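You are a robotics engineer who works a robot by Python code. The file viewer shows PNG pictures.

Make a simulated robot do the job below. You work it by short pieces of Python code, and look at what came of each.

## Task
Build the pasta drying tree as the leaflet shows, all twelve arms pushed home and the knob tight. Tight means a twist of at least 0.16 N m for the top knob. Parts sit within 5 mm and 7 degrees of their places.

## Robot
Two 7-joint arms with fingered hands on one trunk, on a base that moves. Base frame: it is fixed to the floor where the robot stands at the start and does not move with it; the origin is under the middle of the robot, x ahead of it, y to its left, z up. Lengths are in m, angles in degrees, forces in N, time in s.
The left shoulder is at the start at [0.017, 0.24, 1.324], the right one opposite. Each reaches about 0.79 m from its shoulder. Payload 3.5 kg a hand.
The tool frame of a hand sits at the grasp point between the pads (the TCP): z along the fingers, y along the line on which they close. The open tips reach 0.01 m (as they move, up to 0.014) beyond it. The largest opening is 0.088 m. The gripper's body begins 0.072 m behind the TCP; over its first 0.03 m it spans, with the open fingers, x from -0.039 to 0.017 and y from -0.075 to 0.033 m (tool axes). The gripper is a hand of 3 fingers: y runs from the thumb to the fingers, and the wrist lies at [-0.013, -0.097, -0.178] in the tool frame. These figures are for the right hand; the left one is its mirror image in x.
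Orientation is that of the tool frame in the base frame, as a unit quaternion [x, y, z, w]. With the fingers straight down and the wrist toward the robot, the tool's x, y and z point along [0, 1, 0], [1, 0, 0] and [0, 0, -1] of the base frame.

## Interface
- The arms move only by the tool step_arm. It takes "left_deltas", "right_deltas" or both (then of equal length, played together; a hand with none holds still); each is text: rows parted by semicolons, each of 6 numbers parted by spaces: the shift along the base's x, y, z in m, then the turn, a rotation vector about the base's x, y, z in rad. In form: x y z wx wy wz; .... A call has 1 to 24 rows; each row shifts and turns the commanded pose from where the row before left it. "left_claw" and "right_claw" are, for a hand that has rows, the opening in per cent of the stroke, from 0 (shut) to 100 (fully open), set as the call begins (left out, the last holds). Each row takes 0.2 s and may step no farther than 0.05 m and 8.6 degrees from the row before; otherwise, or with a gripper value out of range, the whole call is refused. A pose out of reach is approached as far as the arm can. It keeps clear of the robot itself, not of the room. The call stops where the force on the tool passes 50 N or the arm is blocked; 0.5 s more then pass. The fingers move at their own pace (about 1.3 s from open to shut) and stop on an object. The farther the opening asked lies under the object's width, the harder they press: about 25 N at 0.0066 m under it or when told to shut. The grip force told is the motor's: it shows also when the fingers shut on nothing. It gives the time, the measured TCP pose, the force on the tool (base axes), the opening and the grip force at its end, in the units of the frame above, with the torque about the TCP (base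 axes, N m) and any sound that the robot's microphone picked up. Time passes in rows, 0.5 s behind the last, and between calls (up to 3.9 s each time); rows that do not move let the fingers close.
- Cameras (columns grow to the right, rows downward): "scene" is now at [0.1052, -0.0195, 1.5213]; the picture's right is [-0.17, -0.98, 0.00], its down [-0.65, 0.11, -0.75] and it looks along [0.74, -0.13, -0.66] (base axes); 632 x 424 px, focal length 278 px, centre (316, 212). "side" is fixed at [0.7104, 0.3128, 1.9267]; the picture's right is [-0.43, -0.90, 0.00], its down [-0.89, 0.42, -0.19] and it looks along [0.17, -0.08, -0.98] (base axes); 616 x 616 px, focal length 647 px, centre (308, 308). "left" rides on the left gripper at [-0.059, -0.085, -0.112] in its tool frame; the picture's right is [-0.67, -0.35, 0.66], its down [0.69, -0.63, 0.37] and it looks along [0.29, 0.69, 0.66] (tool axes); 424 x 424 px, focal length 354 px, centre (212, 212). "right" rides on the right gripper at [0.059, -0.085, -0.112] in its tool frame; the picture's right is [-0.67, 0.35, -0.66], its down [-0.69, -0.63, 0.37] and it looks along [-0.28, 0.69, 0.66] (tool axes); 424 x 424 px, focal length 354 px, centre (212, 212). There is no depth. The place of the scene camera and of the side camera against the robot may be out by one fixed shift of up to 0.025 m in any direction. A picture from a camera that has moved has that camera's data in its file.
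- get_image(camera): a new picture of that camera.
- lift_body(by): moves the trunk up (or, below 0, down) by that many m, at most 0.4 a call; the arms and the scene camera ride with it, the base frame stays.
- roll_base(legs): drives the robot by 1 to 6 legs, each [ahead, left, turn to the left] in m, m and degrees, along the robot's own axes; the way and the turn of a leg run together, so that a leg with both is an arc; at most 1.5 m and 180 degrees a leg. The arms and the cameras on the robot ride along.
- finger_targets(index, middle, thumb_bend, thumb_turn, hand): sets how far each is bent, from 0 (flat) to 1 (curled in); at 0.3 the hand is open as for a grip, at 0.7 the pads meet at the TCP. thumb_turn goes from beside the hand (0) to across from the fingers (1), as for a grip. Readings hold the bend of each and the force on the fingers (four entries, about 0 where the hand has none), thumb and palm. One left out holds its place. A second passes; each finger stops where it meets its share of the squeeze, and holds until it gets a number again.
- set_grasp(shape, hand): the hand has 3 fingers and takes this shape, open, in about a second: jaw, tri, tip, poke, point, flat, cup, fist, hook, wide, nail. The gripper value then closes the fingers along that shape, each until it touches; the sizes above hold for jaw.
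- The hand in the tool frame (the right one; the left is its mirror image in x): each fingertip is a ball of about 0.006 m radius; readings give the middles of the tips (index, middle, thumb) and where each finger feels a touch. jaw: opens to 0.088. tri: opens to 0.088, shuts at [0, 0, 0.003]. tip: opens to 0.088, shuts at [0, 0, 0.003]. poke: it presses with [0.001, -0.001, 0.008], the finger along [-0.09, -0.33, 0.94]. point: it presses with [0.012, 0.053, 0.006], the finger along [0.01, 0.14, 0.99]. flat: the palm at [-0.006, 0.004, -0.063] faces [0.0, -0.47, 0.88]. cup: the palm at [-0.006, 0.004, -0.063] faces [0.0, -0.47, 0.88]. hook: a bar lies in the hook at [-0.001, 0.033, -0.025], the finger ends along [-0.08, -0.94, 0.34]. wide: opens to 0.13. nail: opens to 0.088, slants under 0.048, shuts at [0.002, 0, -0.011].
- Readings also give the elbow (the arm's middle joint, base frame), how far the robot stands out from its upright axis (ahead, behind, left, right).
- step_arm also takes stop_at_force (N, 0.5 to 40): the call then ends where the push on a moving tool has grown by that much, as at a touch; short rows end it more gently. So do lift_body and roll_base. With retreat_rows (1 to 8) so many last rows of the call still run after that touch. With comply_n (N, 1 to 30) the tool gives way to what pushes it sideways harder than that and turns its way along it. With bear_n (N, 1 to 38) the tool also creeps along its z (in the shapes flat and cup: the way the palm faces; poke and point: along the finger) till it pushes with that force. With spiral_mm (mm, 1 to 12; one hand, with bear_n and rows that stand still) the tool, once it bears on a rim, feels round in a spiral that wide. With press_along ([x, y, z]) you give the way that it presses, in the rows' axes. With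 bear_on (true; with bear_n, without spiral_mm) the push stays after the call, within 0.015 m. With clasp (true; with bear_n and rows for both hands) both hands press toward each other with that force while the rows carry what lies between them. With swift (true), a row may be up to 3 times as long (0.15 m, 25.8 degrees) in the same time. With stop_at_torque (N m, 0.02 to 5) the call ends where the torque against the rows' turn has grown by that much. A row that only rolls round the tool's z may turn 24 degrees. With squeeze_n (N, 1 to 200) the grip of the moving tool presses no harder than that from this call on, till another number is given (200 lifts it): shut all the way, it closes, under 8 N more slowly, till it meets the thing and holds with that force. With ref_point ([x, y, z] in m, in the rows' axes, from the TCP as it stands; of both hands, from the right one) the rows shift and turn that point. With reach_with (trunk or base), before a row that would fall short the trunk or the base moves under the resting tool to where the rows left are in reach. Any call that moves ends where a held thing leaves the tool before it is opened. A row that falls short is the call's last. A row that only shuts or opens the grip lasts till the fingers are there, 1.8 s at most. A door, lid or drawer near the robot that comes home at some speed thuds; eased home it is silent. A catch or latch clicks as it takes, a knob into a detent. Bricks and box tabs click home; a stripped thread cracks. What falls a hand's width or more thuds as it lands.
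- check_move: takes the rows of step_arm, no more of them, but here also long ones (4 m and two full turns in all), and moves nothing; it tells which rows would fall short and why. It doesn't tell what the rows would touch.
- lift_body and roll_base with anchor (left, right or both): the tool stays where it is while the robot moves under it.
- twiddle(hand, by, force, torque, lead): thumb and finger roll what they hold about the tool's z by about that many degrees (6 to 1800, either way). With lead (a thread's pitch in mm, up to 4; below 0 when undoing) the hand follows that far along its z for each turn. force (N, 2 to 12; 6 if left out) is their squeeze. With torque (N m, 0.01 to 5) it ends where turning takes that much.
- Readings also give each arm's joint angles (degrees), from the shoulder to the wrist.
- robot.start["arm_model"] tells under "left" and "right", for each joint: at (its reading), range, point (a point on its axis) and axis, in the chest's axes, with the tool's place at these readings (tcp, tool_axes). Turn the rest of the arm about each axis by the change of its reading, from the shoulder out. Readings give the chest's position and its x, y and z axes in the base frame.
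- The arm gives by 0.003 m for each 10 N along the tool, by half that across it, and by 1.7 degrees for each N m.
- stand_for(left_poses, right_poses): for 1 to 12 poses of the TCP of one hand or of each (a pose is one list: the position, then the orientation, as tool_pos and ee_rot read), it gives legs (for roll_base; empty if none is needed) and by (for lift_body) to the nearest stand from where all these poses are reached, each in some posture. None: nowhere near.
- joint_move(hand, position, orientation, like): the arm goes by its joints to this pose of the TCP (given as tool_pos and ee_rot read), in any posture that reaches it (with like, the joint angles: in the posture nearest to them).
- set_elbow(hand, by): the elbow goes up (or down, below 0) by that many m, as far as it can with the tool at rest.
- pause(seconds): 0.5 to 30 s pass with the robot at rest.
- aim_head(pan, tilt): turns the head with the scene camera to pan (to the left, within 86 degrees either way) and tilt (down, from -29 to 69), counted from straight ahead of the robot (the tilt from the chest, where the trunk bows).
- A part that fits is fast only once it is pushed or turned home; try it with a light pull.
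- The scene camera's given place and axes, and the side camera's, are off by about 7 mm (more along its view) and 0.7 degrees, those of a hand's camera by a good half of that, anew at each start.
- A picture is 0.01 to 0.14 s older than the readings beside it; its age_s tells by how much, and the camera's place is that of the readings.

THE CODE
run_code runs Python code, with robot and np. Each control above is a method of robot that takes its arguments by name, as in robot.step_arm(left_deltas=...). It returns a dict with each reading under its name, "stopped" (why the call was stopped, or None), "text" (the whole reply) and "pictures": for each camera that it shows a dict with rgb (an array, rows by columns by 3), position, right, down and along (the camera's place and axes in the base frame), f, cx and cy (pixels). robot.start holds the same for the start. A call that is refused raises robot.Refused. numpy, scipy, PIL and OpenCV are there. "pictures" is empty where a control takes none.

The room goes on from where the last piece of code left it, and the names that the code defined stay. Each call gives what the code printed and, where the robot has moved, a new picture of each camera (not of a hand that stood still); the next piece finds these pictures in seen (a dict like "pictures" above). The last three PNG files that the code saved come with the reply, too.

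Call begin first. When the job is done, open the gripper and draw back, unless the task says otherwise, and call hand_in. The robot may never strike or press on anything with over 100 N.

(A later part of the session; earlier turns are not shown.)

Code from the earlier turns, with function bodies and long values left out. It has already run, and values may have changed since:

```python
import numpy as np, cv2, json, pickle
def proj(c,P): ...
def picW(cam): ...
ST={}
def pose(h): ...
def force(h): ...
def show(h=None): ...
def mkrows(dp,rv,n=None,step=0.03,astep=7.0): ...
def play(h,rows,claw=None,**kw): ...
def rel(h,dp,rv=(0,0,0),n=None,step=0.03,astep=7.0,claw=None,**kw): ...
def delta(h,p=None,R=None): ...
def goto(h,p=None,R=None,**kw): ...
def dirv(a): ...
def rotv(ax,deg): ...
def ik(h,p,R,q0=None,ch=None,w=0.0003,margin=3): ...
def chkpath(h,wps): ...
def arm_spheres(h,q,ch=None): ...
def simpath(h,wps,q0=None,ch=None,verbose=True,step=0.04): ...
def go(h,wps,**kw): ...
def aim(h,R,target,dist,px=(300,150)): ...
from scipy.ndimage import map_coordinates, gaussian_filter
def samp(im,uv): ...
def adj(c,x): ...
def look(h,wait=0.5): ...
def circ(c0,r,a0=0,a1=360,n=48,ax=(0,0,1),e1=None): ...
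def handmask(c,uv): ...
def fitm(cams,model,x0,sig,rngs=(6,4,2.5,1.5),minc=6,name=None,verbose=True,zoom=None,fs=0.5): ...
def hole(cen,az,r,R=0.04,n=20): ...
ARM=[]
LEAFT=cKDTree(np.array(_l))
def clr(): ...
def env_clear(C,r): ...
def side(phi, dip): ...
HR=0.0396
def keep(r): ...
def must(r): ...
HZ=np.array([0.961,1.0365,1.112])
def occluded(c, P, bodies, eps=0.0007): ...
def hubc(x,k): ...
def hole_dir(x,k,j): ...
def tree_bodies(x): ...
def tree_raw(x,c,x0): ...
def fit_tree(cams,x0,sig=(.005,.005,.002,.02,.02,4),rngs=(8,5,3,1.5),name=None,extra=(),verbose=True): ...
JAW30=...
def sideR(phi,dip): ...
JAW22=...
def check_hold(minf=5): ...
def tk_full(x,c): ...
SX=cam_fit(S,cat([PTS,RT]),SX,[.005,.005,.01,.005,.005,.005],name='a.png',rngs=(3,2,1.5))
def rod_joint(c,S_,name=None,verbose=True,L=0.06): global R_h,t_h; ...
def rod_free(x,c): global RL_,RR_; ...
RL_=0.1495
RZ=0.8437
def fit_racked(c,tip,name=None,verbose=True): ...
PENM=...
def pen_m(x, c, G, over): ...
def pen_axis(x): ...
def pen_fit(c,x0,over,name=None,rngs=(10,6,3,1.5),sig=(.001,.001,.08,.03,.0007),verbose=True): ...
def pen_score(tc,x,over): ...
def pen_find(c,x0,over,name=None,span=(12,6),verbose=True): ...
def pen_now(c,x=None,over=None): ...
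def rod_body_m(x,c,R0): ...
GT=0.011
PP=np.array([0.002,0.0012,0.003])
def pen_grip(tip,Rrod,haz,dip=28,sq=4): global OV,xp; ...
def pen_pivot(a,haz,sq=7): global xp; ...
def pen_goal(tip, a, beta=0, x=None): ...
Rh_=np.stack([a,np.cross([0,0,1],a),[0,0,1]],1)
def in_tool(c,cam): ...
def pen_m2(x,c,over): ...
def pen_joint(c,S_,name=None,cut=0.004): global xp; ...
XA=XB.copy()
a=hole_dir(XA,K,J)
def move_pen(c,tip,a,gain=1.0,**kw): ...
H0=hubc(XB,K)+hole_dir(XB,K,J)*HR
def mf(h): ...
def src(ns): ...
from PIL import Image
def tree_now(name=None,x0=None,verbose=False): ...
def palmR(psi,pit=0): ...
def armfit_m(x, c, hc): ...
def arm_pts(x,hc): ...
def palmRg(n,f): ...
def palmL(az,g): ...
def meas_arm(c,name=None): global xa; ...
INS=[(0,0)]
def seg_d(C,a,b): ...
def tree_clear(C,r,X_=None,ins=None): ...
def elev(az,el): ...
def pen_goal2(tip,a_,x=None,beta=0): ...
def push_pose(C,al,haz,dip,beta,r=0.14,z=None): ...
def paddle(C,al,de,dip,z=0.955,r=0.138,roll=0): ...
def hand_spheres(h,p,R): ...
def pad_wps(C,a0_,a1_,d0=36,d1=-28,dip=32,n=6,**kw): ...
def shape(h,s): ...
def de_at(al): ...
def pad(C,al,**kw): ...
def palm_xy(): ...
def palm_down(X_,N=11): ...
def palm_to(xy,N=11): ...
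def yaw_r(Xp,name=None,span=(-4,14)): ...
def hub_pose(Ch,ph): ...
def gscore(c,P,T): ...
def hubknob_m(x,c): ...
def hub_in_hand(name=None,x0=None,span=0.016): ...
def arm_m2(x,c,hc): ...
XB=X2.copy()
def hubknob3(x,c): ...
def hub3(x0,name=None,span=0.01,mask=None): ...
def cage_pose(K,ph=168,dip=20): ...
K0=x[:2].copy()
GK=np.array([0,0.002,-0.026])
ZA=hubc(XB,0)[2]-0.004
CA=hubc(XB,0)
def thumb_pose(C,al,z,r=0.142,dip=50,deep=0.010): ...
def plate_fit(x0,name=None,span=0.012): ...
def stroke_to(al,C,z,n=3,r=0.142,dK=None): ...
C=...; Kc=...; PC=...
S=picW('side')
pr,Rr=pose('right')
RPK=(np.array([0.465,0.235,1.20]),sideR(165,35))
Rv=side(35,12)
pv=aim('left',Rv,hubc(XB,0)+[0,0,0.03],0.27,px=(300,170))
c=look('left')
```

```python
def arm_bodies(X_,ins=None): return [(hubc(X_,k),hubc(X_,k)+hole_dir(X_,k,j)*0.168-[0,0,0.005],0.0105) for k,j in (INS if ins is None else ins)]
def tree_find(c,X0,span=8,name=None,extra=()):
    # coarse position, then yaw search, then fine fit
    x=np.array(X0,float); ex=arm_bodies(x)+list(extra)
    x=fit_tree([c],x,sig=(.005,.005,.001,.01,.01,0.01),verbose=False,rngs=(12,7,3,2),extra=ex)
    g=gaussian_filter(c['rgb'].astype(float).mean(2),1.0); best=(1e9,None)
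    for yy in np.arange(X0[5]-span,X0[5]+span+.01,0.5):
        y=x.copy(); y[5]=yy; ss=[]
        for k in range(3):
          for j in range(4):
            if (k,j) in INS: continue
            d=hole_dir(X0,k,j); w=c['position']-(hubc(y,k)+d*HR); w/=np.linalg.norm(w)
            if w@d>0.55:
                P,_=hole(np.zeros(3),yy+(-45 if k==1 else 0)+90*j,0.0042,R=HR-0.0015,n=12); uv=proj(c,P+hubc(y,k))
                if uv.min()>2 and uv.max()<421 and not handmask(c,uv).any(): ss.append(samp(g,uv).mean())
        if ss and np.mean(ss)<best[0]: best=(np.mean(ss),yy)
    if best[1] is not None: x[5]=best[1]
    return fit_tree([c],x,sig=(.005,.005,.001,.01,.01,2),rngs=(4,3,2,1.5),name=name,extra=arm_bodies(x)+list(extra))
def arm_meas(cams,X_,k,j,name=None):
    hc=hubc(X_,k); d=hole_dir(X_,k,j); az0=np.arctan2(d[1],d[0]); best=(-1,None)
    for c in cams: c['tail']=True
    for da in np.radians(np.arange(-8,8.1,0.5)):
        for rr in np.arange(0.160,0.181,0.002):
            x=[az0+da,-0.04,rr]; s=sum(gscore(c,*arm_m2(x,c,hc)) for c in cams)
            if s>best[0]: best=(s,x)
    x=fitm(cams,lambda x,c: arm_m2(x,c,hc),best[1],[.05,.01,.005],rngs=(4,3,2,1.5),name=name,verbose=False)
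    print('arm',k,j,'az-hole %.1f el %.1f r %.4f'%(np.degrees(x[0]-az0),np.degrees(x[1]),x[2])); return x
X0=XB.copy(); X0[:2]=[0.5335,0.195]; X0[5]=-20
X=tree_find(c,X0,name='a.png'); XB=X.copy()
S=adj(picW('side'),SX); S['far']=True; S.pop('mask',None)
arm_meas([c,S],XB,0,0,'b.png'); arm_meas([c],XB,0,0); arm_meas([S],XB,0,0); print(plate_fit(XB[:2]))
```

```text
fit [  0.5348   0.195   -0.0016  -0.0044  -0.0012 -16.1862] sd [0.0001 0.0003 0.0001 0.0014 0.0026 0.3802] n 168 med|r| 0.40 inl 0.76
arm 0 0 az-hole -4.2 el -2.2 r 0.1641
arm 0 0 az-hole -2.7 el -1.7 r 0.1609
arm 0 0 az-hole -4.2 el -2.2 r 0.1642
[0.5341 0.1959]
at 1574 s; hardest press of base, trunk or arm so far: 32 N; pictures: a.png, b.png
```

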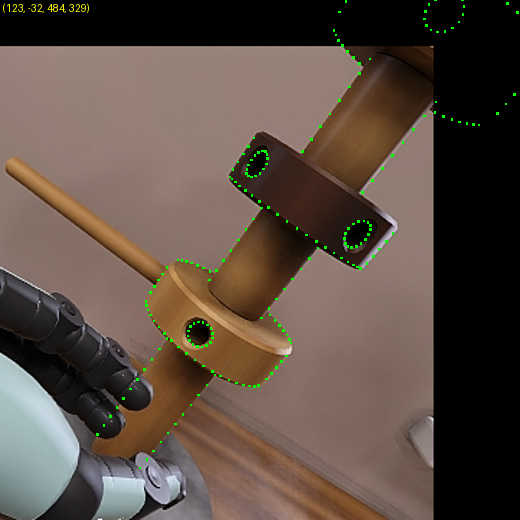

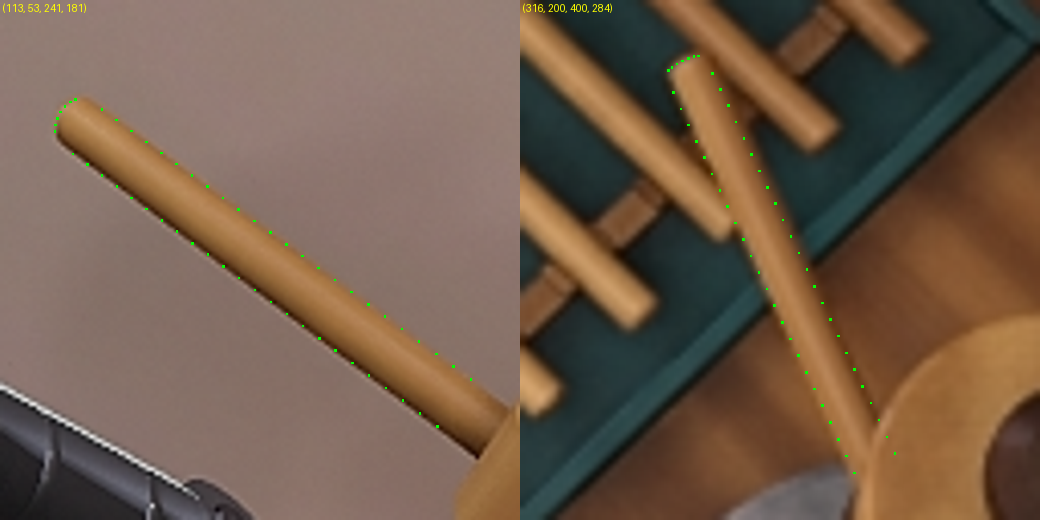

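```python
RACK={k:np.array([0.667,ARM[k][1],RZ]) for k in range(1,12)}
for k in (1,2,3,4,5,6):
    t,Rr_=fit_racked(S,RACK[k],verbose=False); print(k,t.round(4),np.degrees(np.arctan2(Rr_[1,0],Rr_[0,0])).round(2))
def hole_frame(X_,k,j):
    global H0,a,Rh_
    a=hole_dir(X_,k,j); a[2]=0; a/=np.linalg.norm(a); H0=hubc(X_,k)+a*HR; Rh_=np.c_[a,np.cross([0,0,1.],a),[0,0,1.]]
hole_frame(XB,0,1); xp=np.zeros(5); OV=0.139
for be in (-35,-42,-50):
    print(be); q=np.array([35,12,-66,95,110,110,-11.])
    for s in (0.03,0.0,-0.03):
        p,R=pen_goal(H0+a*s,a,be); o=ik('left',p,R,q0=q); q=o[0]; print('  ',np.round(q),np.round(o[1:],3),env_clear(*arm_spheres('left',q)))
```

```text
1 [0.6648 0.4157 0.8437] 0.26
2 [0.659  0.3805 0.8437] -0.03
3 [0.6649 0.3436 0.8437] 0.55
4 [0.6686 0.3082 0.8437] 0.51
5 [0.6677 0.2727 0.8437] 0.51
6 [0.6686 0.2366 0.8437] 0.62
-35
   [ 25.   9. -63. 109.  91. 121. -28.] [0.    0.016] {'counter': 0.09, 'wall': 0.411, 'shelf': 0.447, 'leaf': 0.027, 'tray': 0.056, 'post': 0.136}
   [ 30.   8. -61. 103.  96. 118. -25.] [0.    0.003] {'counter': 0.09, 'wall': 0.383, 'shelf': 0.427, 'leaf': 0.022, 'tray': 0.056, 'post': 0.106}
   [ 34.   7. -59.  97. 101. 114. -22.] [0.    0.003] {'counter': 0.09, 'wall': 0.354, 'shelf': 0.408, 'leaf': 0.005, 'tray': 0.058, 'post': 0.076}
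-42
   [ 27.  10. -63. 111.  96. 122. -23.] [0.    0.013] {'counter': 0.086, 'wall': 0.412, 'shelf': 0.441, 'leaf': 0.031, 'tray': 0.052, 'post': 0.136}
   [ 31.   9. -61. 106. 102. 118. -20.] [0.    0.003] {'counter': 0.086, 'wall': 0.383, 'shelf': 0.421, 'leaf': 0.025, 'tray': 0.053, 'post': 0.106}
   [ 34.   8. -59. 100. 107. 114. -17.] [0.    0.003] {'counter': 0.086, 'wall': 0.355, 'shelf': 0.402, 'leaf': 0.008, 'tray': 0.054, 'post': 0.076}
-50
   [ 28.  12. -63. 113. 103. 121. -17.] [0.    0.008] {'counter': 0.082, 'wall': 0.413, 'shelf': 0.437, 'leaf': 0.035, 'tray': 0.048, 'post': 0.136}
   [ 32.  11. -60. 108. 108. 117. -14.] [0.    0.003] {'counter': 0.082, 'wall': 0.385, 'shelf': 0.417, 'leaf': 0.029, 'tray': 0.049, 'post': 0.106}
   [ 35.   9. -58. 102. 113. 113. -11.] [0.    0.003] {'counter': 0.082, 'wall': 0.356, 'shelf': 0.398, 'leaf': 0.012, 'tray': 0.052, 'post': 0.076}
at 1574 s; hardest press of base, trunk or arm so far: 32 N; pictures: none, as the robot has not moved
```

```python
def worst_leaf(q):
    C,r=arm_spheres('left',q); d=LEAFT.query(C)[0]-r; i=d.argmin(); return i,C[i].round(3),r[i],round(d[i],3)
a2=dirv(71.8); p,R=pen_goal(H0-a2*0.03,a2,-45); print(worst_leaf(ik('left',p,R,q0=q)[0]))
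def fetch(k,haz=3,u0=None):
    tip=RACK[k].copy()
    if u0: tip[0]=u0
    Rrod=rotv([0,0,1],0.55); RP=side(haz,28); pg=tip+Rrod[:,0]*(RL_-GT)-RP@PP
    wps=[(pg+[0.03,0,0.085],RP)]
    must(go('left',wps,claw=21,squeeze_n=200,stop_at_force=4))
    tip,a_=pen_grip(tip,Rrod,haz); pen_pivot(a_,haz); RACK.pop(k)
    return tip
must(rel('left',[0.08,0.03,0.03],n=4))
fetch(1,u0=0.6645); c=look('left'); xp=pen_find(c,xp,OV,'a.png',span=(8,4)); print(pen_now(c)); show('left')
```

```text
(np.int64(5), array([0.575, 0.441, 0.986]), np.float64(0.035), np.float64(0.016))
tip [0.6645 0.4171 0.8437] d [-0.0202  0.0005 -0.0029]
0.0026 [2.1, 2.2, 0.0, 0.0, 5.1, 0.1] [[-0.003, 0.0061, 0.0047], [0.007, 0.0047, 0.0018], [-0.0001, -0.0063, 0.0036]] [-0.2  1.1  1.1]
pen: g [-0.0003  0.0001] ang [-12.42  -2.18] dover 0.0000 open 0.0025 [1.9, 2.8, 0.1, 0.1, 3.7, 0.0]
pen: g [-0.0001  0.0001] ang [-11.31  -2.99] dover -0.0000 open 0.0027 [2.4, 3.8, 0.0, 0.0, 5.0, 0.0]
(array([0.6642, 0.4182, 0.8636]), array([ 0.9814, -0.003 ,  0.1919]), array([0.8005, 0.4178, 0.8902]))
left p [0.8018 0.4174 0.8939] y [ 0.05  -0.999 -0.004] z [-0.924 -0.045 -0.381] F [ 0.8  0.6 -0.2] T [0.03 0.03 0.  ] open 0.0027 grip 5.0 q [12.0, 68.1, -44.3, 103.6, -3.5, 17.1, 123.2]
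at 1599 s; hardest press of base, trunk or arm so far: 32 N; pictures: scene, left, side, a.png
```

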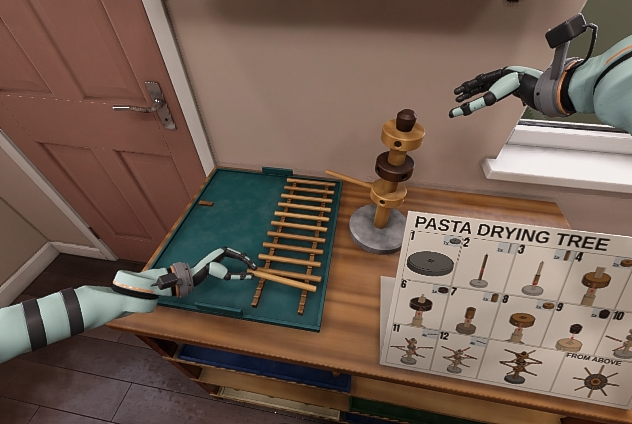

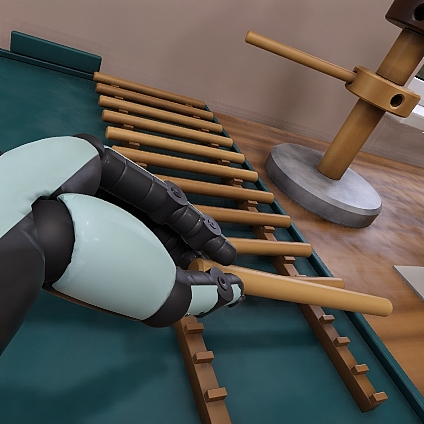

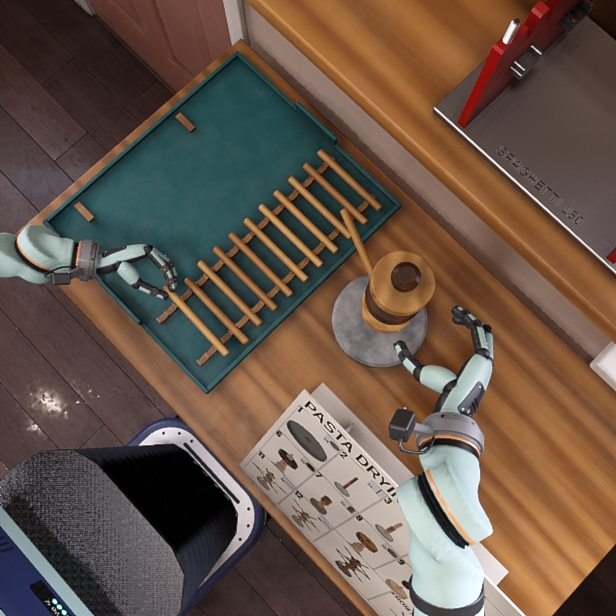

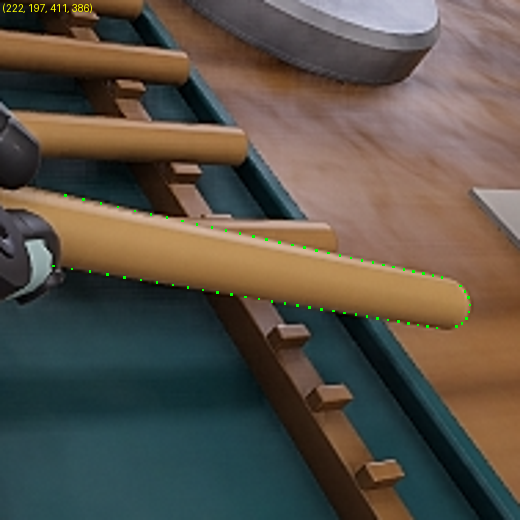

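```python
def carry_wps(kh,beta,az_ins):
    z=H0[2]; x=xp.copy(); x[2]=0; x[3]=0
    w=[pen_goal2([0.70,0.35,0.895],elev(15,18),x=x),pen_goal2([0.685,0.335,z+0.004],elev(38,2),x=x,beta=beta*0.4)]
    ai=dirv(az_ins); mid=hubc(XB,kh)+dirv(58)*0.105
    w+=[pen_goal2(mid+[0,0,0.002],elev(57,0),x=x,beta=beta*0.8),pen_goal2(H0+ai*0.028,ai,x=x,beta=beta)]
    return w
BETA=-45; wps=carry_wps(0,BETA,71.8)
simpath('left',wps); print(chkpath('left',wps))
```

```text
[0.83  0.385 0.941] [  5.  67. -31. 108.   3.   7. 128.] err 0.000 0.0 {'counter': 0.099, 'wall': 0.358, 'shelf': 0.447, 'leaf': 0.291, 'tray': 0.065, 'post': 0.26} elbow [1.09 0.76 1.09]
   [0.797 0.422 0.97 ] [-15.  37. -14. 129.   6. -26. 141.] err 0.000 0.0 {'counter': 0.102, 'wall': 0.374, 'shelf': 0.454, 'leaf': 0.242, 'tray': 0.069, 'post': 0.261} elbow [1.   0.87 0.98]
   [0.669 0.403 0.963] [-14.  -8. -27. 125. -18. -51. 150.] err 0.000 0.0 {'counter': 0.091, 'wall': 0.405, 'shelf': 0.444, 'leaf': 0.107, 'tray': 0.057, 'post': 0.164} elbow [0.77 0.86 0.93]
   [0.6   0.394 0.961] [-12. -20. -35. 115. -35. -58. 169.] err 0.003 7.1 {'counter': 0.086, 'wall': 0.404, 'shelf': 0.433, 'leaf': 0.042, 'tray': 0.052, 'post': 0.13} elbow [0.7  0.85 0.95]
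every row is in reach
left fingertips at the last pose, as now bent (base frame): [[0.845, 0.339, 0.96], [0.837, 0.338, 0.948], [0.831, 0.339, 0.967]]
at 1599 s; hardest press of base, trunk or arm so far: 32 N; pictures: scene, side
```

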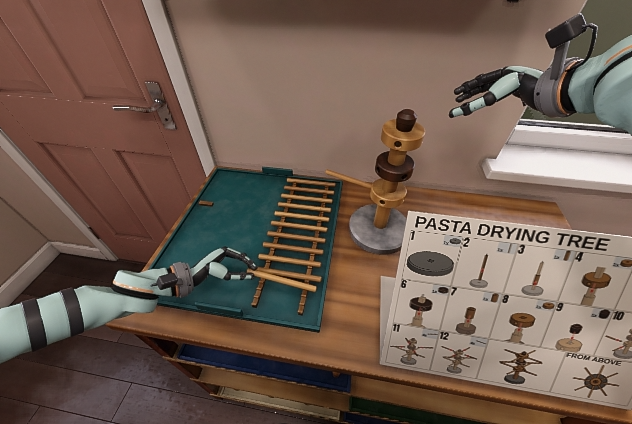

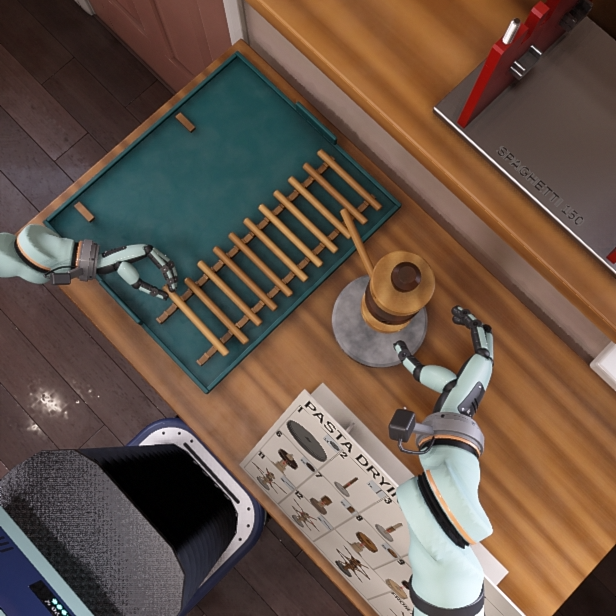

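```python
keep(robot.set_elbow(hand='left',by=0.10)); show('left'); check_hold(3)
o=simpath('left',wps); print(chkpath('left',wps))
```

```text
left p [0.8032 0.4162 0.8931] y [ 0.053 -0.999 -0.001] z [-0.925 -0.048 -0.378] F [-0.  -0.4  0.3] T [ 0.   -0.02 -0.01] open 0.0027 grip 4.8 q [55.1, 75.5, -105.1, 103.6, 63.2, 41.4, 59.7]
   [0.83  0.385 0.941] [  56.   81. -102.  109.   79.   43.   52.] err 0.000 0.0 {'counter': 0.099, 'wall': 0.358, 'shelf': 0.446, 'leaf': 0.291, 'tray': 0.065, 'post': 0.26} elbow [1.09 0.66 1.21]
   [0.797 0.422 0.97 ] [ 48.  78. -99. 131. 107.  74.  27.] err 0.000 0.0 {'counter': 0.102, 'wall': 0.374, 'shelf': 0.454, 'leaf': 0.242, 'tray': 0.069, 'post': 0.261} elbow [1.09 0.66 1.18]
   [0.669 0.403 0.963] [ 49.  43. -88. 128. 118. 114.   1.] err 0.000 0.0 {'counter': 0.091, 'wall': 0.405, 'shelf': 0.444, 'leaf': 0.107, 'tray': 0.057, 'post': 0.164} elbow [0.97 0.58 1.07]
   [0.6   0.394 0.961] [ 51.  21. -82. 114. 110. 140.  -8.] err 0.000 0.0 {'counter': 0.084, 'wall': 0.408, 'shelf': 0.436, 'leaf': 0.038, 'tray': 0.05, 'post': 0.132} elbow [0.87 0.56 1.03]
every row is in reach
left fingertips at the last pose, as now bent (base frame): [[0.843, 0.34, 0.96], [0.836, 0.339, 0.948], [0.829, 0.34, 0.968]]
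at 1601 s; hardest press of base, trunk or arm so far: 32 N; pictures: scene, side
```

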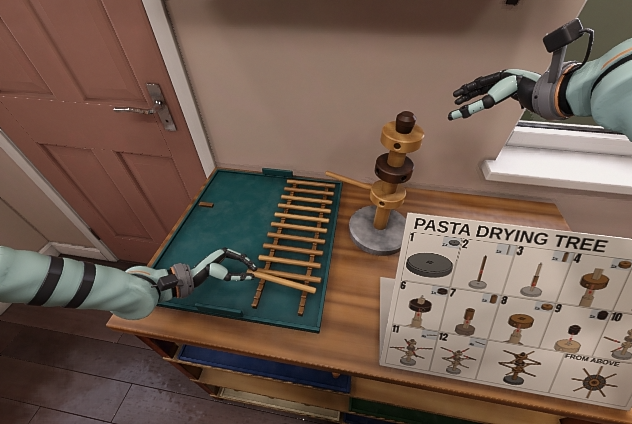

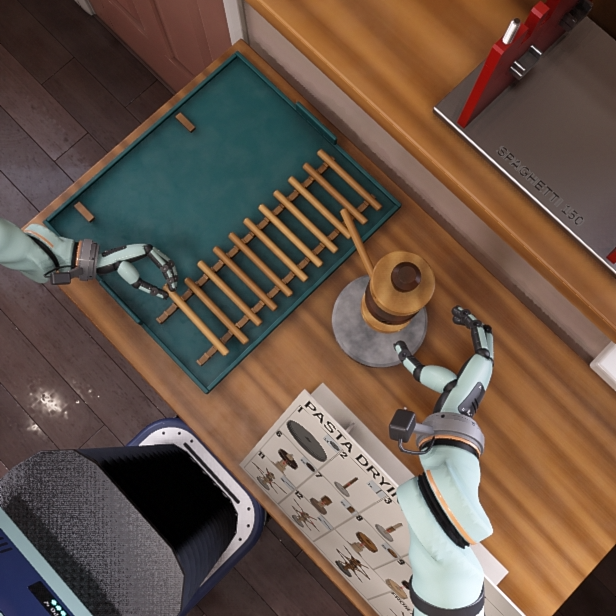

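```python
must(go('left',wps[:2],step=0.015,astep=4,stop_at_force=4)); check_hold(3)
c=look('left'); xp=pen_find(c,np.r_[xp[:2],np.radians(-4),0,0],OV,None,span=(12,6))
assert abs(np.degrees(xp[2]))<14
must(go('left',wps[2:],step=0.015,astep=4,stop_at_force=4)); check_hold(3); clr(); show('left')
def align_look(kh,j,name='a.png',cut=0.004,tree=True):
    global xp,XA
    c=look('left'); xp=pen_find(c,xp,OV,None,span=(6,6),verbose=False); t,a_,g=pen_now(c)
    if tree:
        c['mask']=PENM; XA=fit_tree([c],XA,sig=(.005,.005,.001,.01,.01,2),extra=arm_bodies(XA)+[(t,t+a_*RL_,0.008)],name=name,verbose=False); hole_frame(XA,kh,j); print('tree',XA.round(4))
    t,a_=pen_joint(c,picW('side'),'b.png',cut=cut); return c,t,a_
XA=XB.copy(); c,t,a_=align_look(0,1)
```

```text
pen: g [ 0.0001 -0.0001] ang [-6.02 -2.4 ] dover 0.0000 open 0.0031 [2.2, 4.5, 0.0, 0.0, 4.9, 0.0]
left {'counter': 0.087, 'wall': 0.41, 'shelf': 0.436, 'leaf': 0.037, 'tray': 0.053, 'post': 0.135} elbow [0.87 0.57 1.02]
right {'counter': 0.281, 'wall': 0.211, 'shelf': 0.133, 'leaf': 0.117, 'tray': 0.375, 'post': 0.068} elbow [0.16 0.55 1.16]
left p [0.6001 0.3948 0.9607] y [ 0.676 -0.215 -0.705] z [-0.311 -0.95  -0.009] F [-0.8  0.2 -0.3] T [ 0.    0.04 -0.01] open 0.0023 grip 7.0 q [48.2, 20.7, -79.4, 114.3, 107.3, 139.7, -11.9]
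tree [  0.534    0.1951  -0.0032  -0.002    0.0076 -18.7832]
pen [ 0.0006 -0.0003] [-1.03 -0.71] dover -0.0003 | tip [0.03   0.0013 0.0025] axis [ 0.9998  0.0162 -0.0123] [3.5, 6.1, 0.1, 0.1, 6.9, 0.2]
at 1616 s; hardest press of base, trunk or arm so far: 32 N; pictures: scene, left, side, a.png, b.png
```

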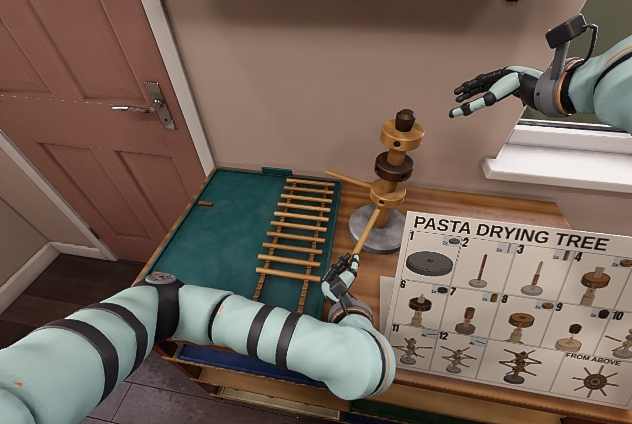

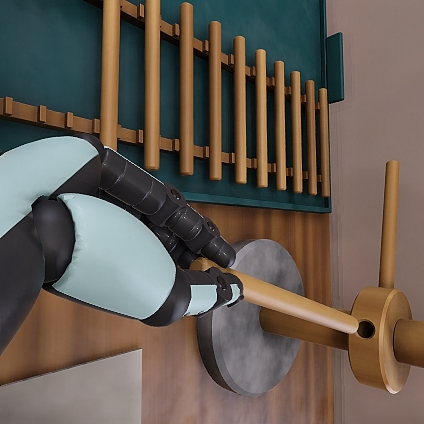

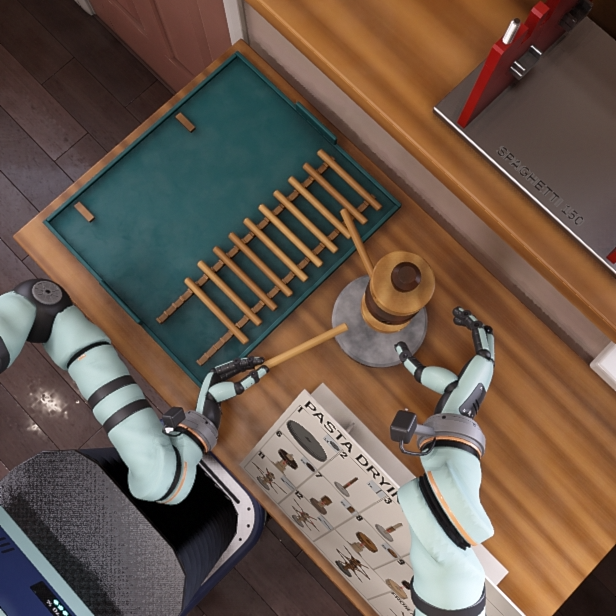

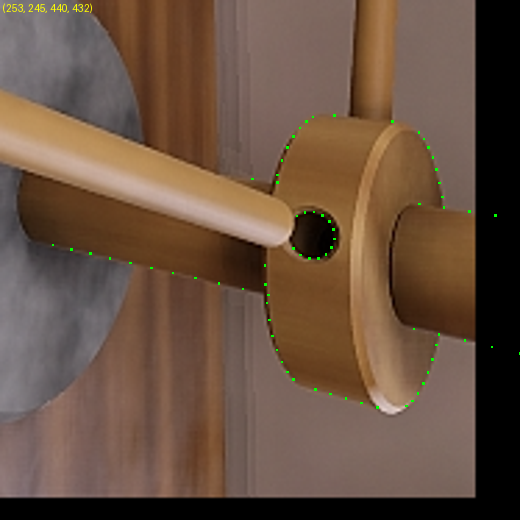

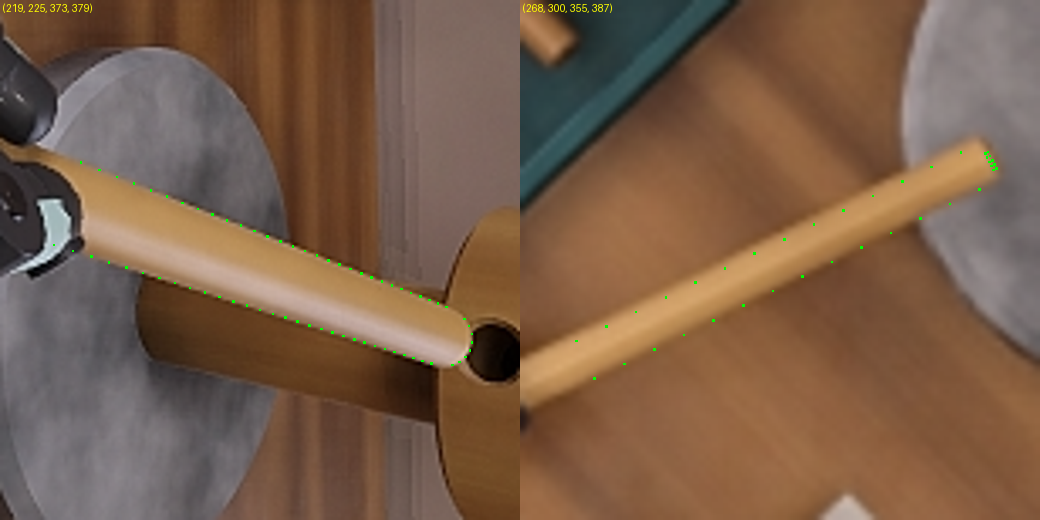

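```python
def align_look(kh,j,name='a.png',cut=0.004,tree=True,ysig=2):
    global xp,XA
    c=look('left'); xp=pen_find(c,xp,OV,None,span=(6,6),verbose=False); t,a_,g=pen_now(c)
    if tree:
        c['mask']=PENM; XA=fit_tree([c],XA,sig=(.005,.005,.001,.01,.01,ysig),extra=arm_bodies(XA)+[(t,t+a_*RL_,0.008)],name=name,verbose=False); hole_frame(XA,kh,j); print('tree',XA.round(4))
    t,a_=pen_joint(c,picW('side'),'b.png',cut=cut); return c,t,a_
must(move_pen(c,H0+a*0.010,a,n=6,stop_at_force=2))
c,t,a_=align_look(0,1,ysig=0.01)
e=Rh_.T@(t-H0)
if np.hypot(e[1],e[2])>0.0007:
    must(move_pen(c,H0+a*0.006,a,n=4,stop_at_force=2)); c,t,a_=align_look(0,1,ysig=0.01)
Image.fromarray(c['rgb'][250:410,264:424]).resize((800,800),Image.LANCZOS).save('c.png')
```

```text
tree [  0.5336   0.1956  -0.0037  -0.0014   0.0076 -18.7834]
pen [ 0.0004 -0.0007] [-0.69 -0.41] dover 0.0003 | tip [ 0.0093 -0.0001 -0.0005] axis [ 1.     -0.0002  0.0054] [3.5, 6.2, 0.0, 0.0, 6.9, 0.0]
at 1619 s; hardest press of base, trunk or arm so far: 32 N; pictures: scene, left, side, a.png, b.png, c.png
```

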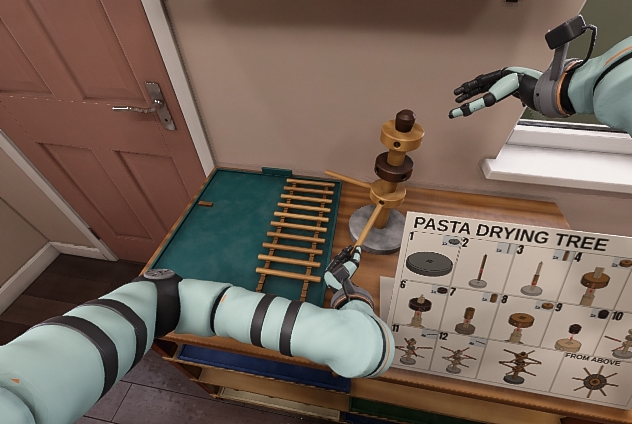

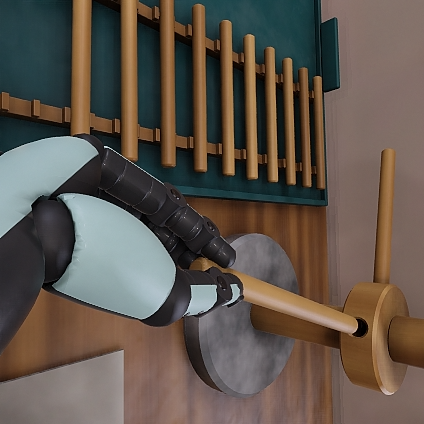

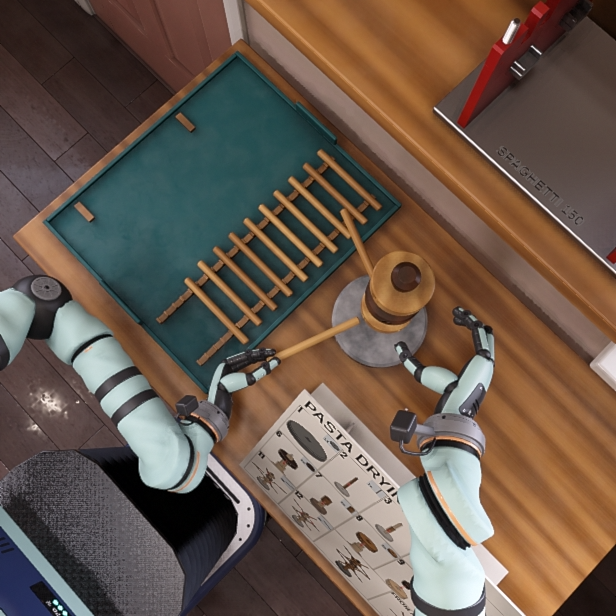

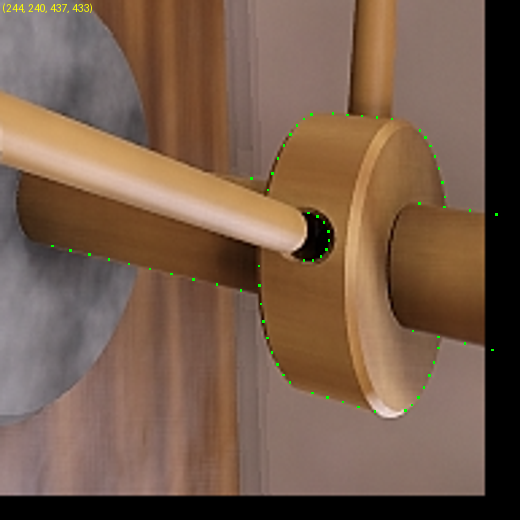

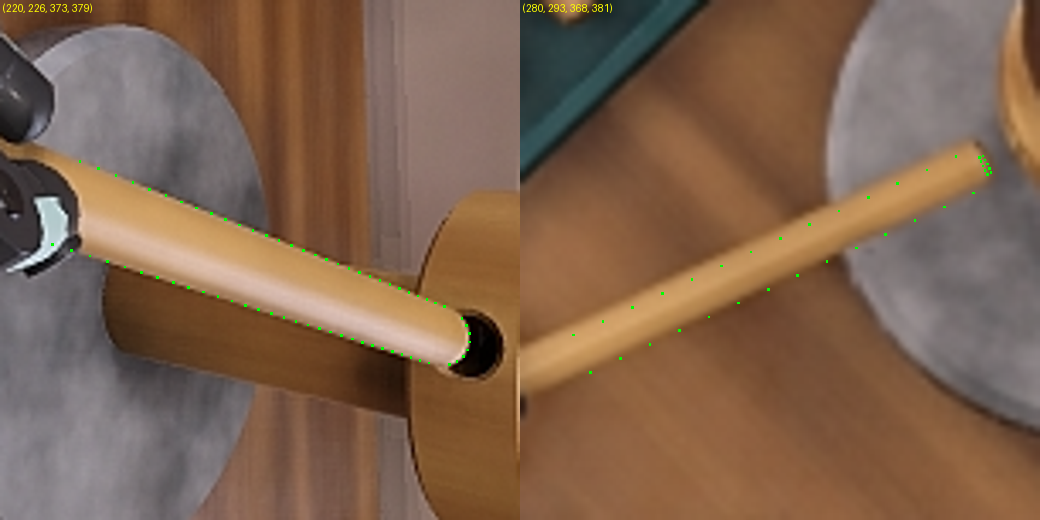

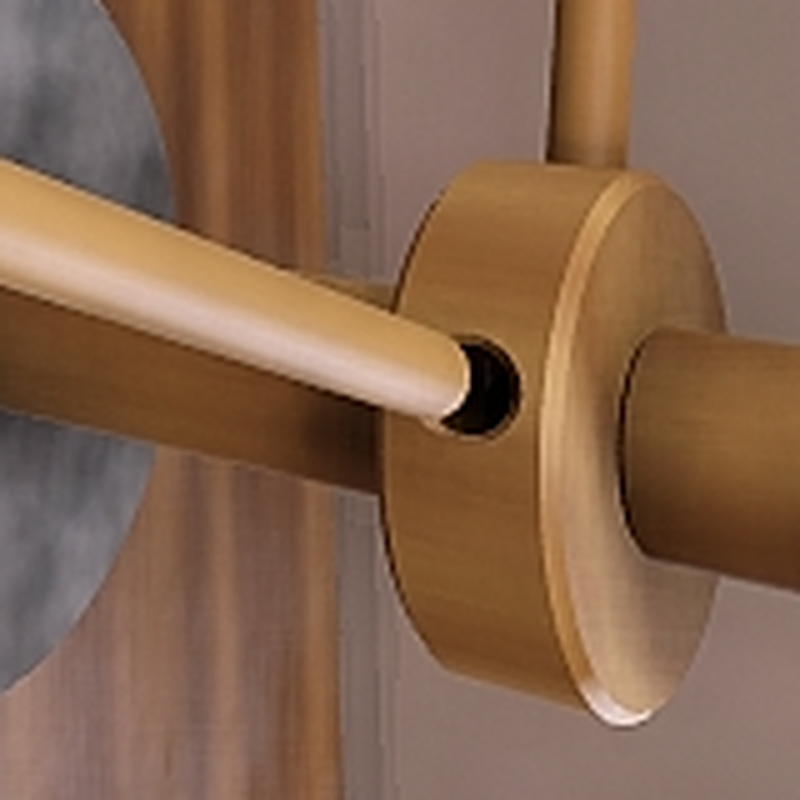

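```python
def depth_now(kh):
    c=look('left'); t,a_,g=pen_now(c); c['mask']=PENM
    x0=XA.copy(); d=max(0,-(t-H0)@a-0.0245)
    X_=None; best=-1
    for s in np.arange(0,0.018,0.002):
        x=XA.copy(); lean=s/(HZ[kh]-0.84); x[:2]-=a[:2]*lean*(HZ[1]-0.84); x[3:5]-=a[:2]*lean
        P,T=tree_raw(x,c,x); v=~occluded(c,P,tree_bodies(x)+arm_bodies(x)+[(t,t+a_*RL_,0.008)]); sc=gscore(c,P[v],T[v])
        if sc>best: best=sc; X_=x
    X_=fit_tree([c],X_,sig=(.003,.003,.0005,.01,.01,0.01),extra=arm_bodies(X_)+[(t,t+a_*RL_,0.008)],verbose=False,rngs=(4,3,2,1.5))
    sh=Rh_.T@(hubc(X_,kh)-hubc(XA,kh)); dep=HR-(t-hubc(X_,kh))@a
    print('depth %.1f'%(dep*1000),'hub shift',(sh*1000).round(1),'F',(Rh_.T@force('left')).round(1),ST['left_finger forces']); return dep,sh,c
def feed(kh,c,dz=0.001):
    t,a_,g=pen_now(c)
    must(move_pen(c,H0+a*0.004+[0,0,dz],a,n=3,stop_at_force=2))
    r=rel('left',-a*0.012,n=8,stop_at_force=1.8); dep,sh,c=depth_now(kh)
    assert not r['stopped'] and dep>0.0045, 'not entered'
    r=rel('left',-a*0.015,n=8,stop_at_force=1.8); dep,sh,c=depth_now(kh)
    for i in range(9):
        must(play('left',[np.r_[-a*0.002,0,0,0]]+[np.zeros(6)]*3)); F=Rh_.T@mf('left'); print('  ',F.round(2),end='')
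        if F[0]>1.4 or np.linalg.norm(F)>3: break
    print(); return depth_now(kh)
dep,sh,c=feed(0,c); clr()
Image.fromarray(c['rgb']).resize((848,848),Image.LANCZOS).save('c.png')
```

```text
depth 6.4 hub shift [-0.8 -0.7  0.6] F [ 0.2 -0.5 -0.1] [3.7, 6.0, 0.1, 0.0, 6.7, 0.0]
depth 22.7 hub shift [-1.6 -0.8  0.6] F [-0.6 -0.  -0.8] [3.0, 5.3, 0.0, 0.0, 6.6, 0.0]
   [ 0.54  0.05 -0.27]   [1.94 0.23 0.53]
depth 22.8 hub shift [-3.5 -1.2  0.2] F [2.  1.3 0.8] [3.0, 5.4, 0.1, 0.1, 7.4, 0.0]
left {'counter': 0.086, 'wall': 0.356, 'shelf': 0.398, 'leaf': 0.022, 'tray': 0.053, 'post': 0.078} elbow [0.86 0.56 1.03]
right {'counter': 0.281, 'wall': 0.21, 'shelf': 0.133, 'leaf': 0.117, 'tray': 0.375, 'post': 0.068} elbow [0.16 0.55 1.16]
at 1627 s; hardest press of base, trunk or arm so far: 32 N; pictures: scene, left, side, c.png
```

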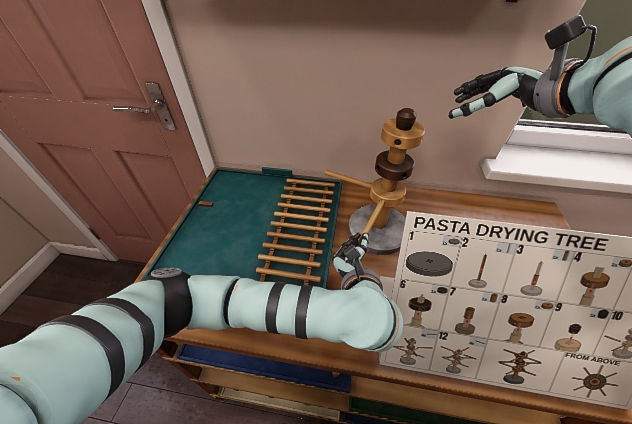

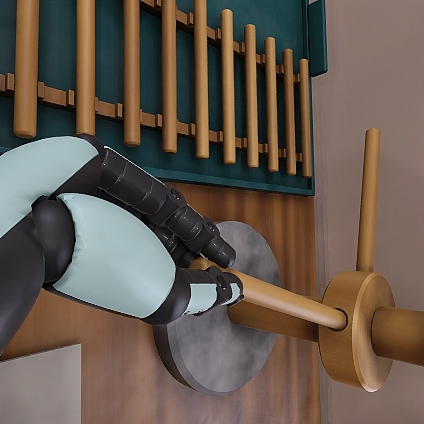

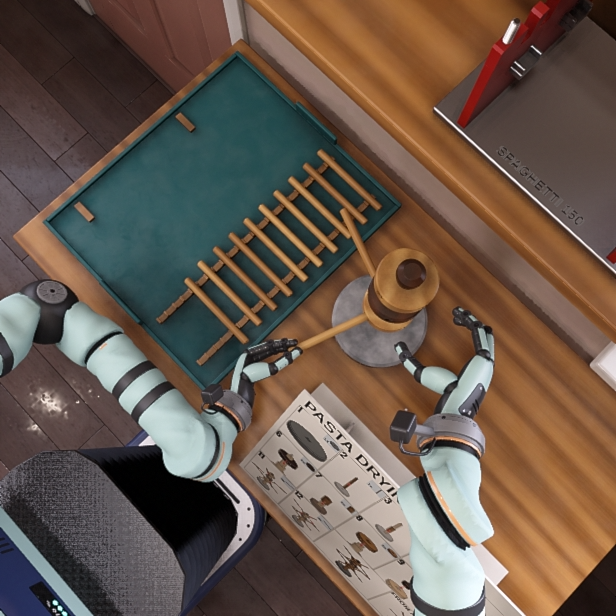

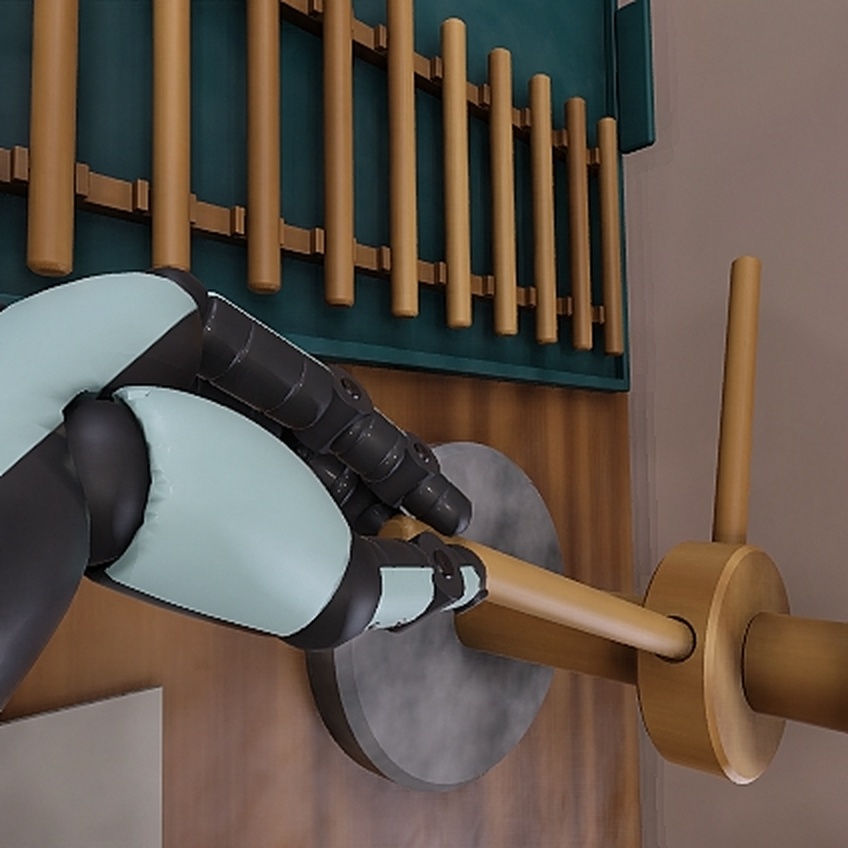

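```python
def finish_arm(kh,j,fmax=3.0):
    global XB
    n=0
    for i in range(6):
        must(play('left',[np.r_[-a*0.0015,0,0,0]]+[np.zeros(6)]*3)); F=Rh_.T@mf('left'); n+=1; print('  ',F.round(2),end='')
        if F[0]>fmax or np.linalg.norm(F)>4.5: break
    print(); dep,sh,c=depth_now(kh)
    back=max(0,-sh[0]-0.002)
    if back>0.0005: must(rel('left',a*back,n=max(2,int(back/0.0015))))
    must(rel('left',[0,0,0],n=4,claw=26,squeeze_n=200))
    must(rel('left',a*0.026,n=6,stop_at_force=2)); INS.append((kh,j))
    must(rel('left',[0.035,0.0,0.02],n=3,stop_at_force=3))
    c=look('left'); c['mask']=JAW30
    XB=fit_tree([c],XA,sig=(.005,.005,.001,.01,.01,0.01),extra=arm_bodies(XA),name='a.png',verbose=False); print('tree',XB.round(4))
    S=adj(picW('side'),SX); S['far']=True; S.pop('mask',None)
    return [arm_meas([S],XB,k_,j_,'b.png') for k_,j_ in INS[-2:]]
finish_arm(0,1);
```

```text
[3.09 0.25 0.96]
depth 23.0 hub shift [-4.2 -0.9  1. ] F [1.7 0.9 0.8] [2.5, 6.4, 0.1, 0.1, 8.0, 0.1]
tree [  0.5334   0.1935  -0.004    0.0045   0.0115 -18.7834]
arm 0 0 az-hole 0.1 el -2.1 r 0.1664
arm 0 1 az-hole -0.8 el -2.4 r 0.1669
at 1635 s; hardest press of base, trunk or arm so far: 32 N; pictures: scene, left, side, a.png, b.png
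```

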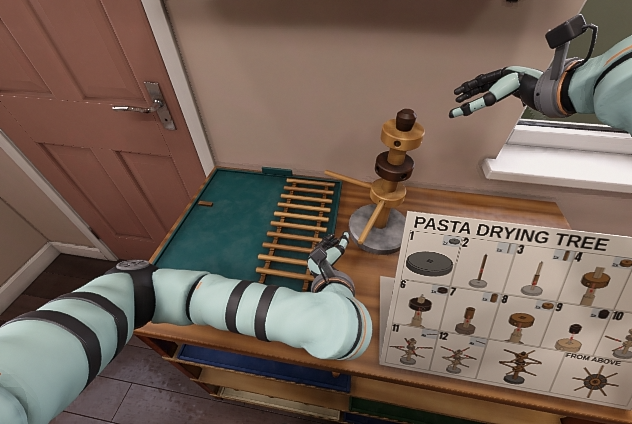

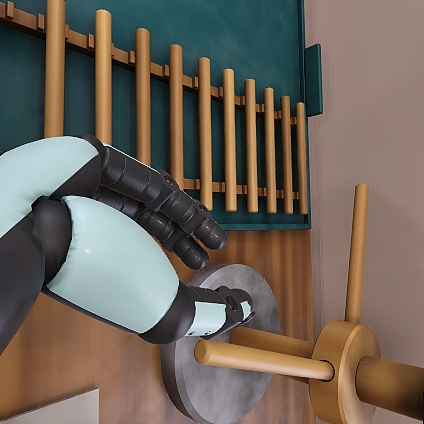

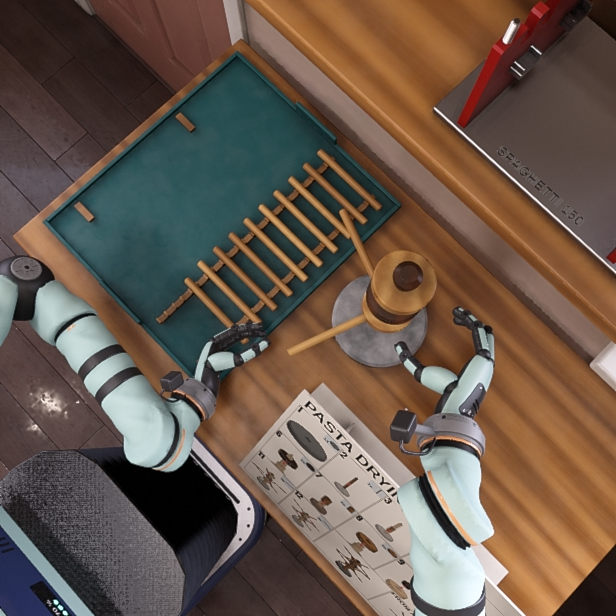

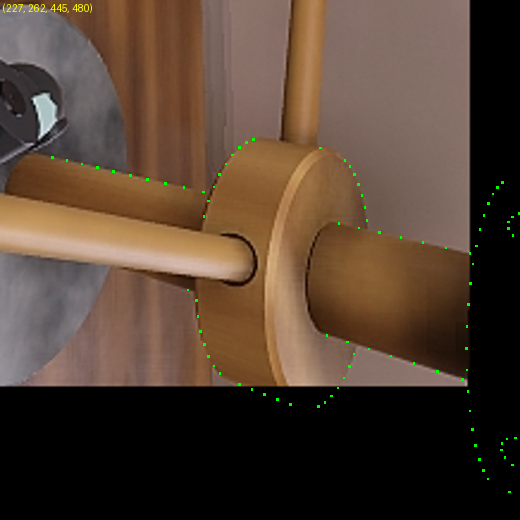

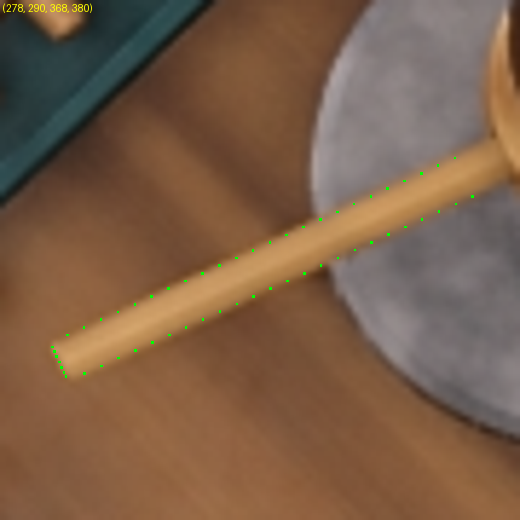

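```python
NEUT=(np.array([0.78,0.42,0.99]),side(8,22))
def elbow_to(h,z):
    for i in range(2):
        d=z-ST[h+'_elbow'][2]
        if abs(d)>0.015: keep(robot.set_elbow(hand=h,by=float(d)))
def cage_on(ph=165):
    global K0,CPH,GK
    GK=np.array([0,0.002,-0.026]); hb=hubc(XB,2); p,R=cage_pose(hb,ph)
    must(go('right',[(p+dirv(ph)*0.06+[0,0,0.02],R),(p+dirv(ph)*0.049+[0,0,0.004],R)],claw=100,stop_at_force=3))
    x=hub3(hb+[0.002,0,0.004],'c.png'); print('knob',(x-hb).round(4)); assert np.linalg.norm((x-hb)[:2])<0.012 and abs(x[2]-hb[2]-0.003)<0.006
    K0=x[:2].copy(); CPH=ph; p,R=cage_pose(K0,ph)
    must(goto('right',p,R,n=8,claw=70,stop_at_force=2))
    for cl in (35,16):
        must(rel('right',[0,0,0],n=3,claw=cl))
        assert sum(ST['right_finger forces'])<5,ST['right_finger forces']
    print('cage',ST['right_opening'],ST['right_finger forces'])
must(go('left',[NEUT],stop_at_force=4)); show('left'); elbow_to('left',1.07); show('left')
cage_on(); clr()
CA=hubc(XB,0); ZA=CA[2]-0.002; pa,Rp=thumb_pose(CA,70.4+5,ZA)
wps=[(pa+[0.08,0.04,0.07],Rp),(pa+[0.015,0.01,0.04],Rp)]
simpath('left',wps+[(pa,Rp)]); print(chkpath('left',wps+[(pa,Rp)]))
```

```text
left p [0.7794 0.4198 0.9924] y [ 0.137 -0.991 -0.001] z [-0.92  -0.127 -0.371] F [ 0.6 -0.5  0.7] T [-0.02  0.01 -0.01] open 0.021 grip 0.0 q [48.0, 87.9, -83.6, 125.0, 95.3, 24.7, 39.8]
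NOTE: left hand out of reach, approached as far as the arm can: row 1
NOTE: left hand out of reach, approached as far as the arm can: row 1
left p [0.7797 0.4193 0.9921] y [ 0.135 -0.991  0.001] z [-0.919 -0.126 -0.373] F [ 0.7 -0.2 -0.8] T [-0.01 -0.01 -0.02] open 0.021 grip 0.1 q [12.1, 78.0, -38.3, 123.7, 149.9, 3.4, -12.1]
knob [-0.0002  0.0005  0.0055]
cage 0.013 [0.1, 0.0, 0.0, 0.0, 0.0, 0.1]
left {'counter': 0.154, 'wall': 0.392, 'shelf': 0.41, 'leaf': 0.247, 'tray': 0.12, 'post': 0.223} elbow [1.11 0.75 1.14]
right {'counter': 0.204, 'wall': 0.166, 'shelf': 0.166, 'leaf': 0.026, 'tray': 0.286, 'post': -0.005} elbow [0.25 0.53 1.08]
   [0.647 0.342 1.004] [ 120.   40. -144.  120.  161.   44.   45.] err 0.004 16.8 {'counter': 0.147, 'wall': 0.323, 'shelf': 0.269, 'leaf': 0.103, 'tray': 0.113, 'post': 0.089} elbow [0.87 0.51 1.38]
   [0.582 0.312 0.974] [ 120.   26. -144.  103.  161.   27.   67.] err 0.002 18.1 {'counter': 0.114, 'wall': 0.291, 'shelf': 0.254, 'leaf': 0.07, 'tray': 0.085, 'post': 0.016} elbow [0.8  0.5  1.36]
   [0.567 0.302 0.934] [ 114.   20. -144.   95.  161.   26.   68.] err 0.003 17.9 {'counter': 0.074, 'wall': 0.281, 'shelf': 0.252, 'leaf': 0.066, 'tray': 0.056, 'post': 0.0} elbow [0.78 0.49 1.32]
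left hand would fall short: row 1, 2, 3 (row 1: joint 3, 5 at its end (1 is at the shoulder); short by 0.044 m and 14.0 degrees; another posture of the arm reaches the last pose; with reach_with the robot looks for a place from which the rows are in reach)
left fingertips at the last pose, as now bent (base frame): [[0.846, 0.23, 0.928], [0.848, 0.241, 0.919], [0.818, 0.25, 0.938]]
at 1655 s; hardest press of base, trunk or arm so far: 32 N; pictures: scene, right, left, side, c.png
```

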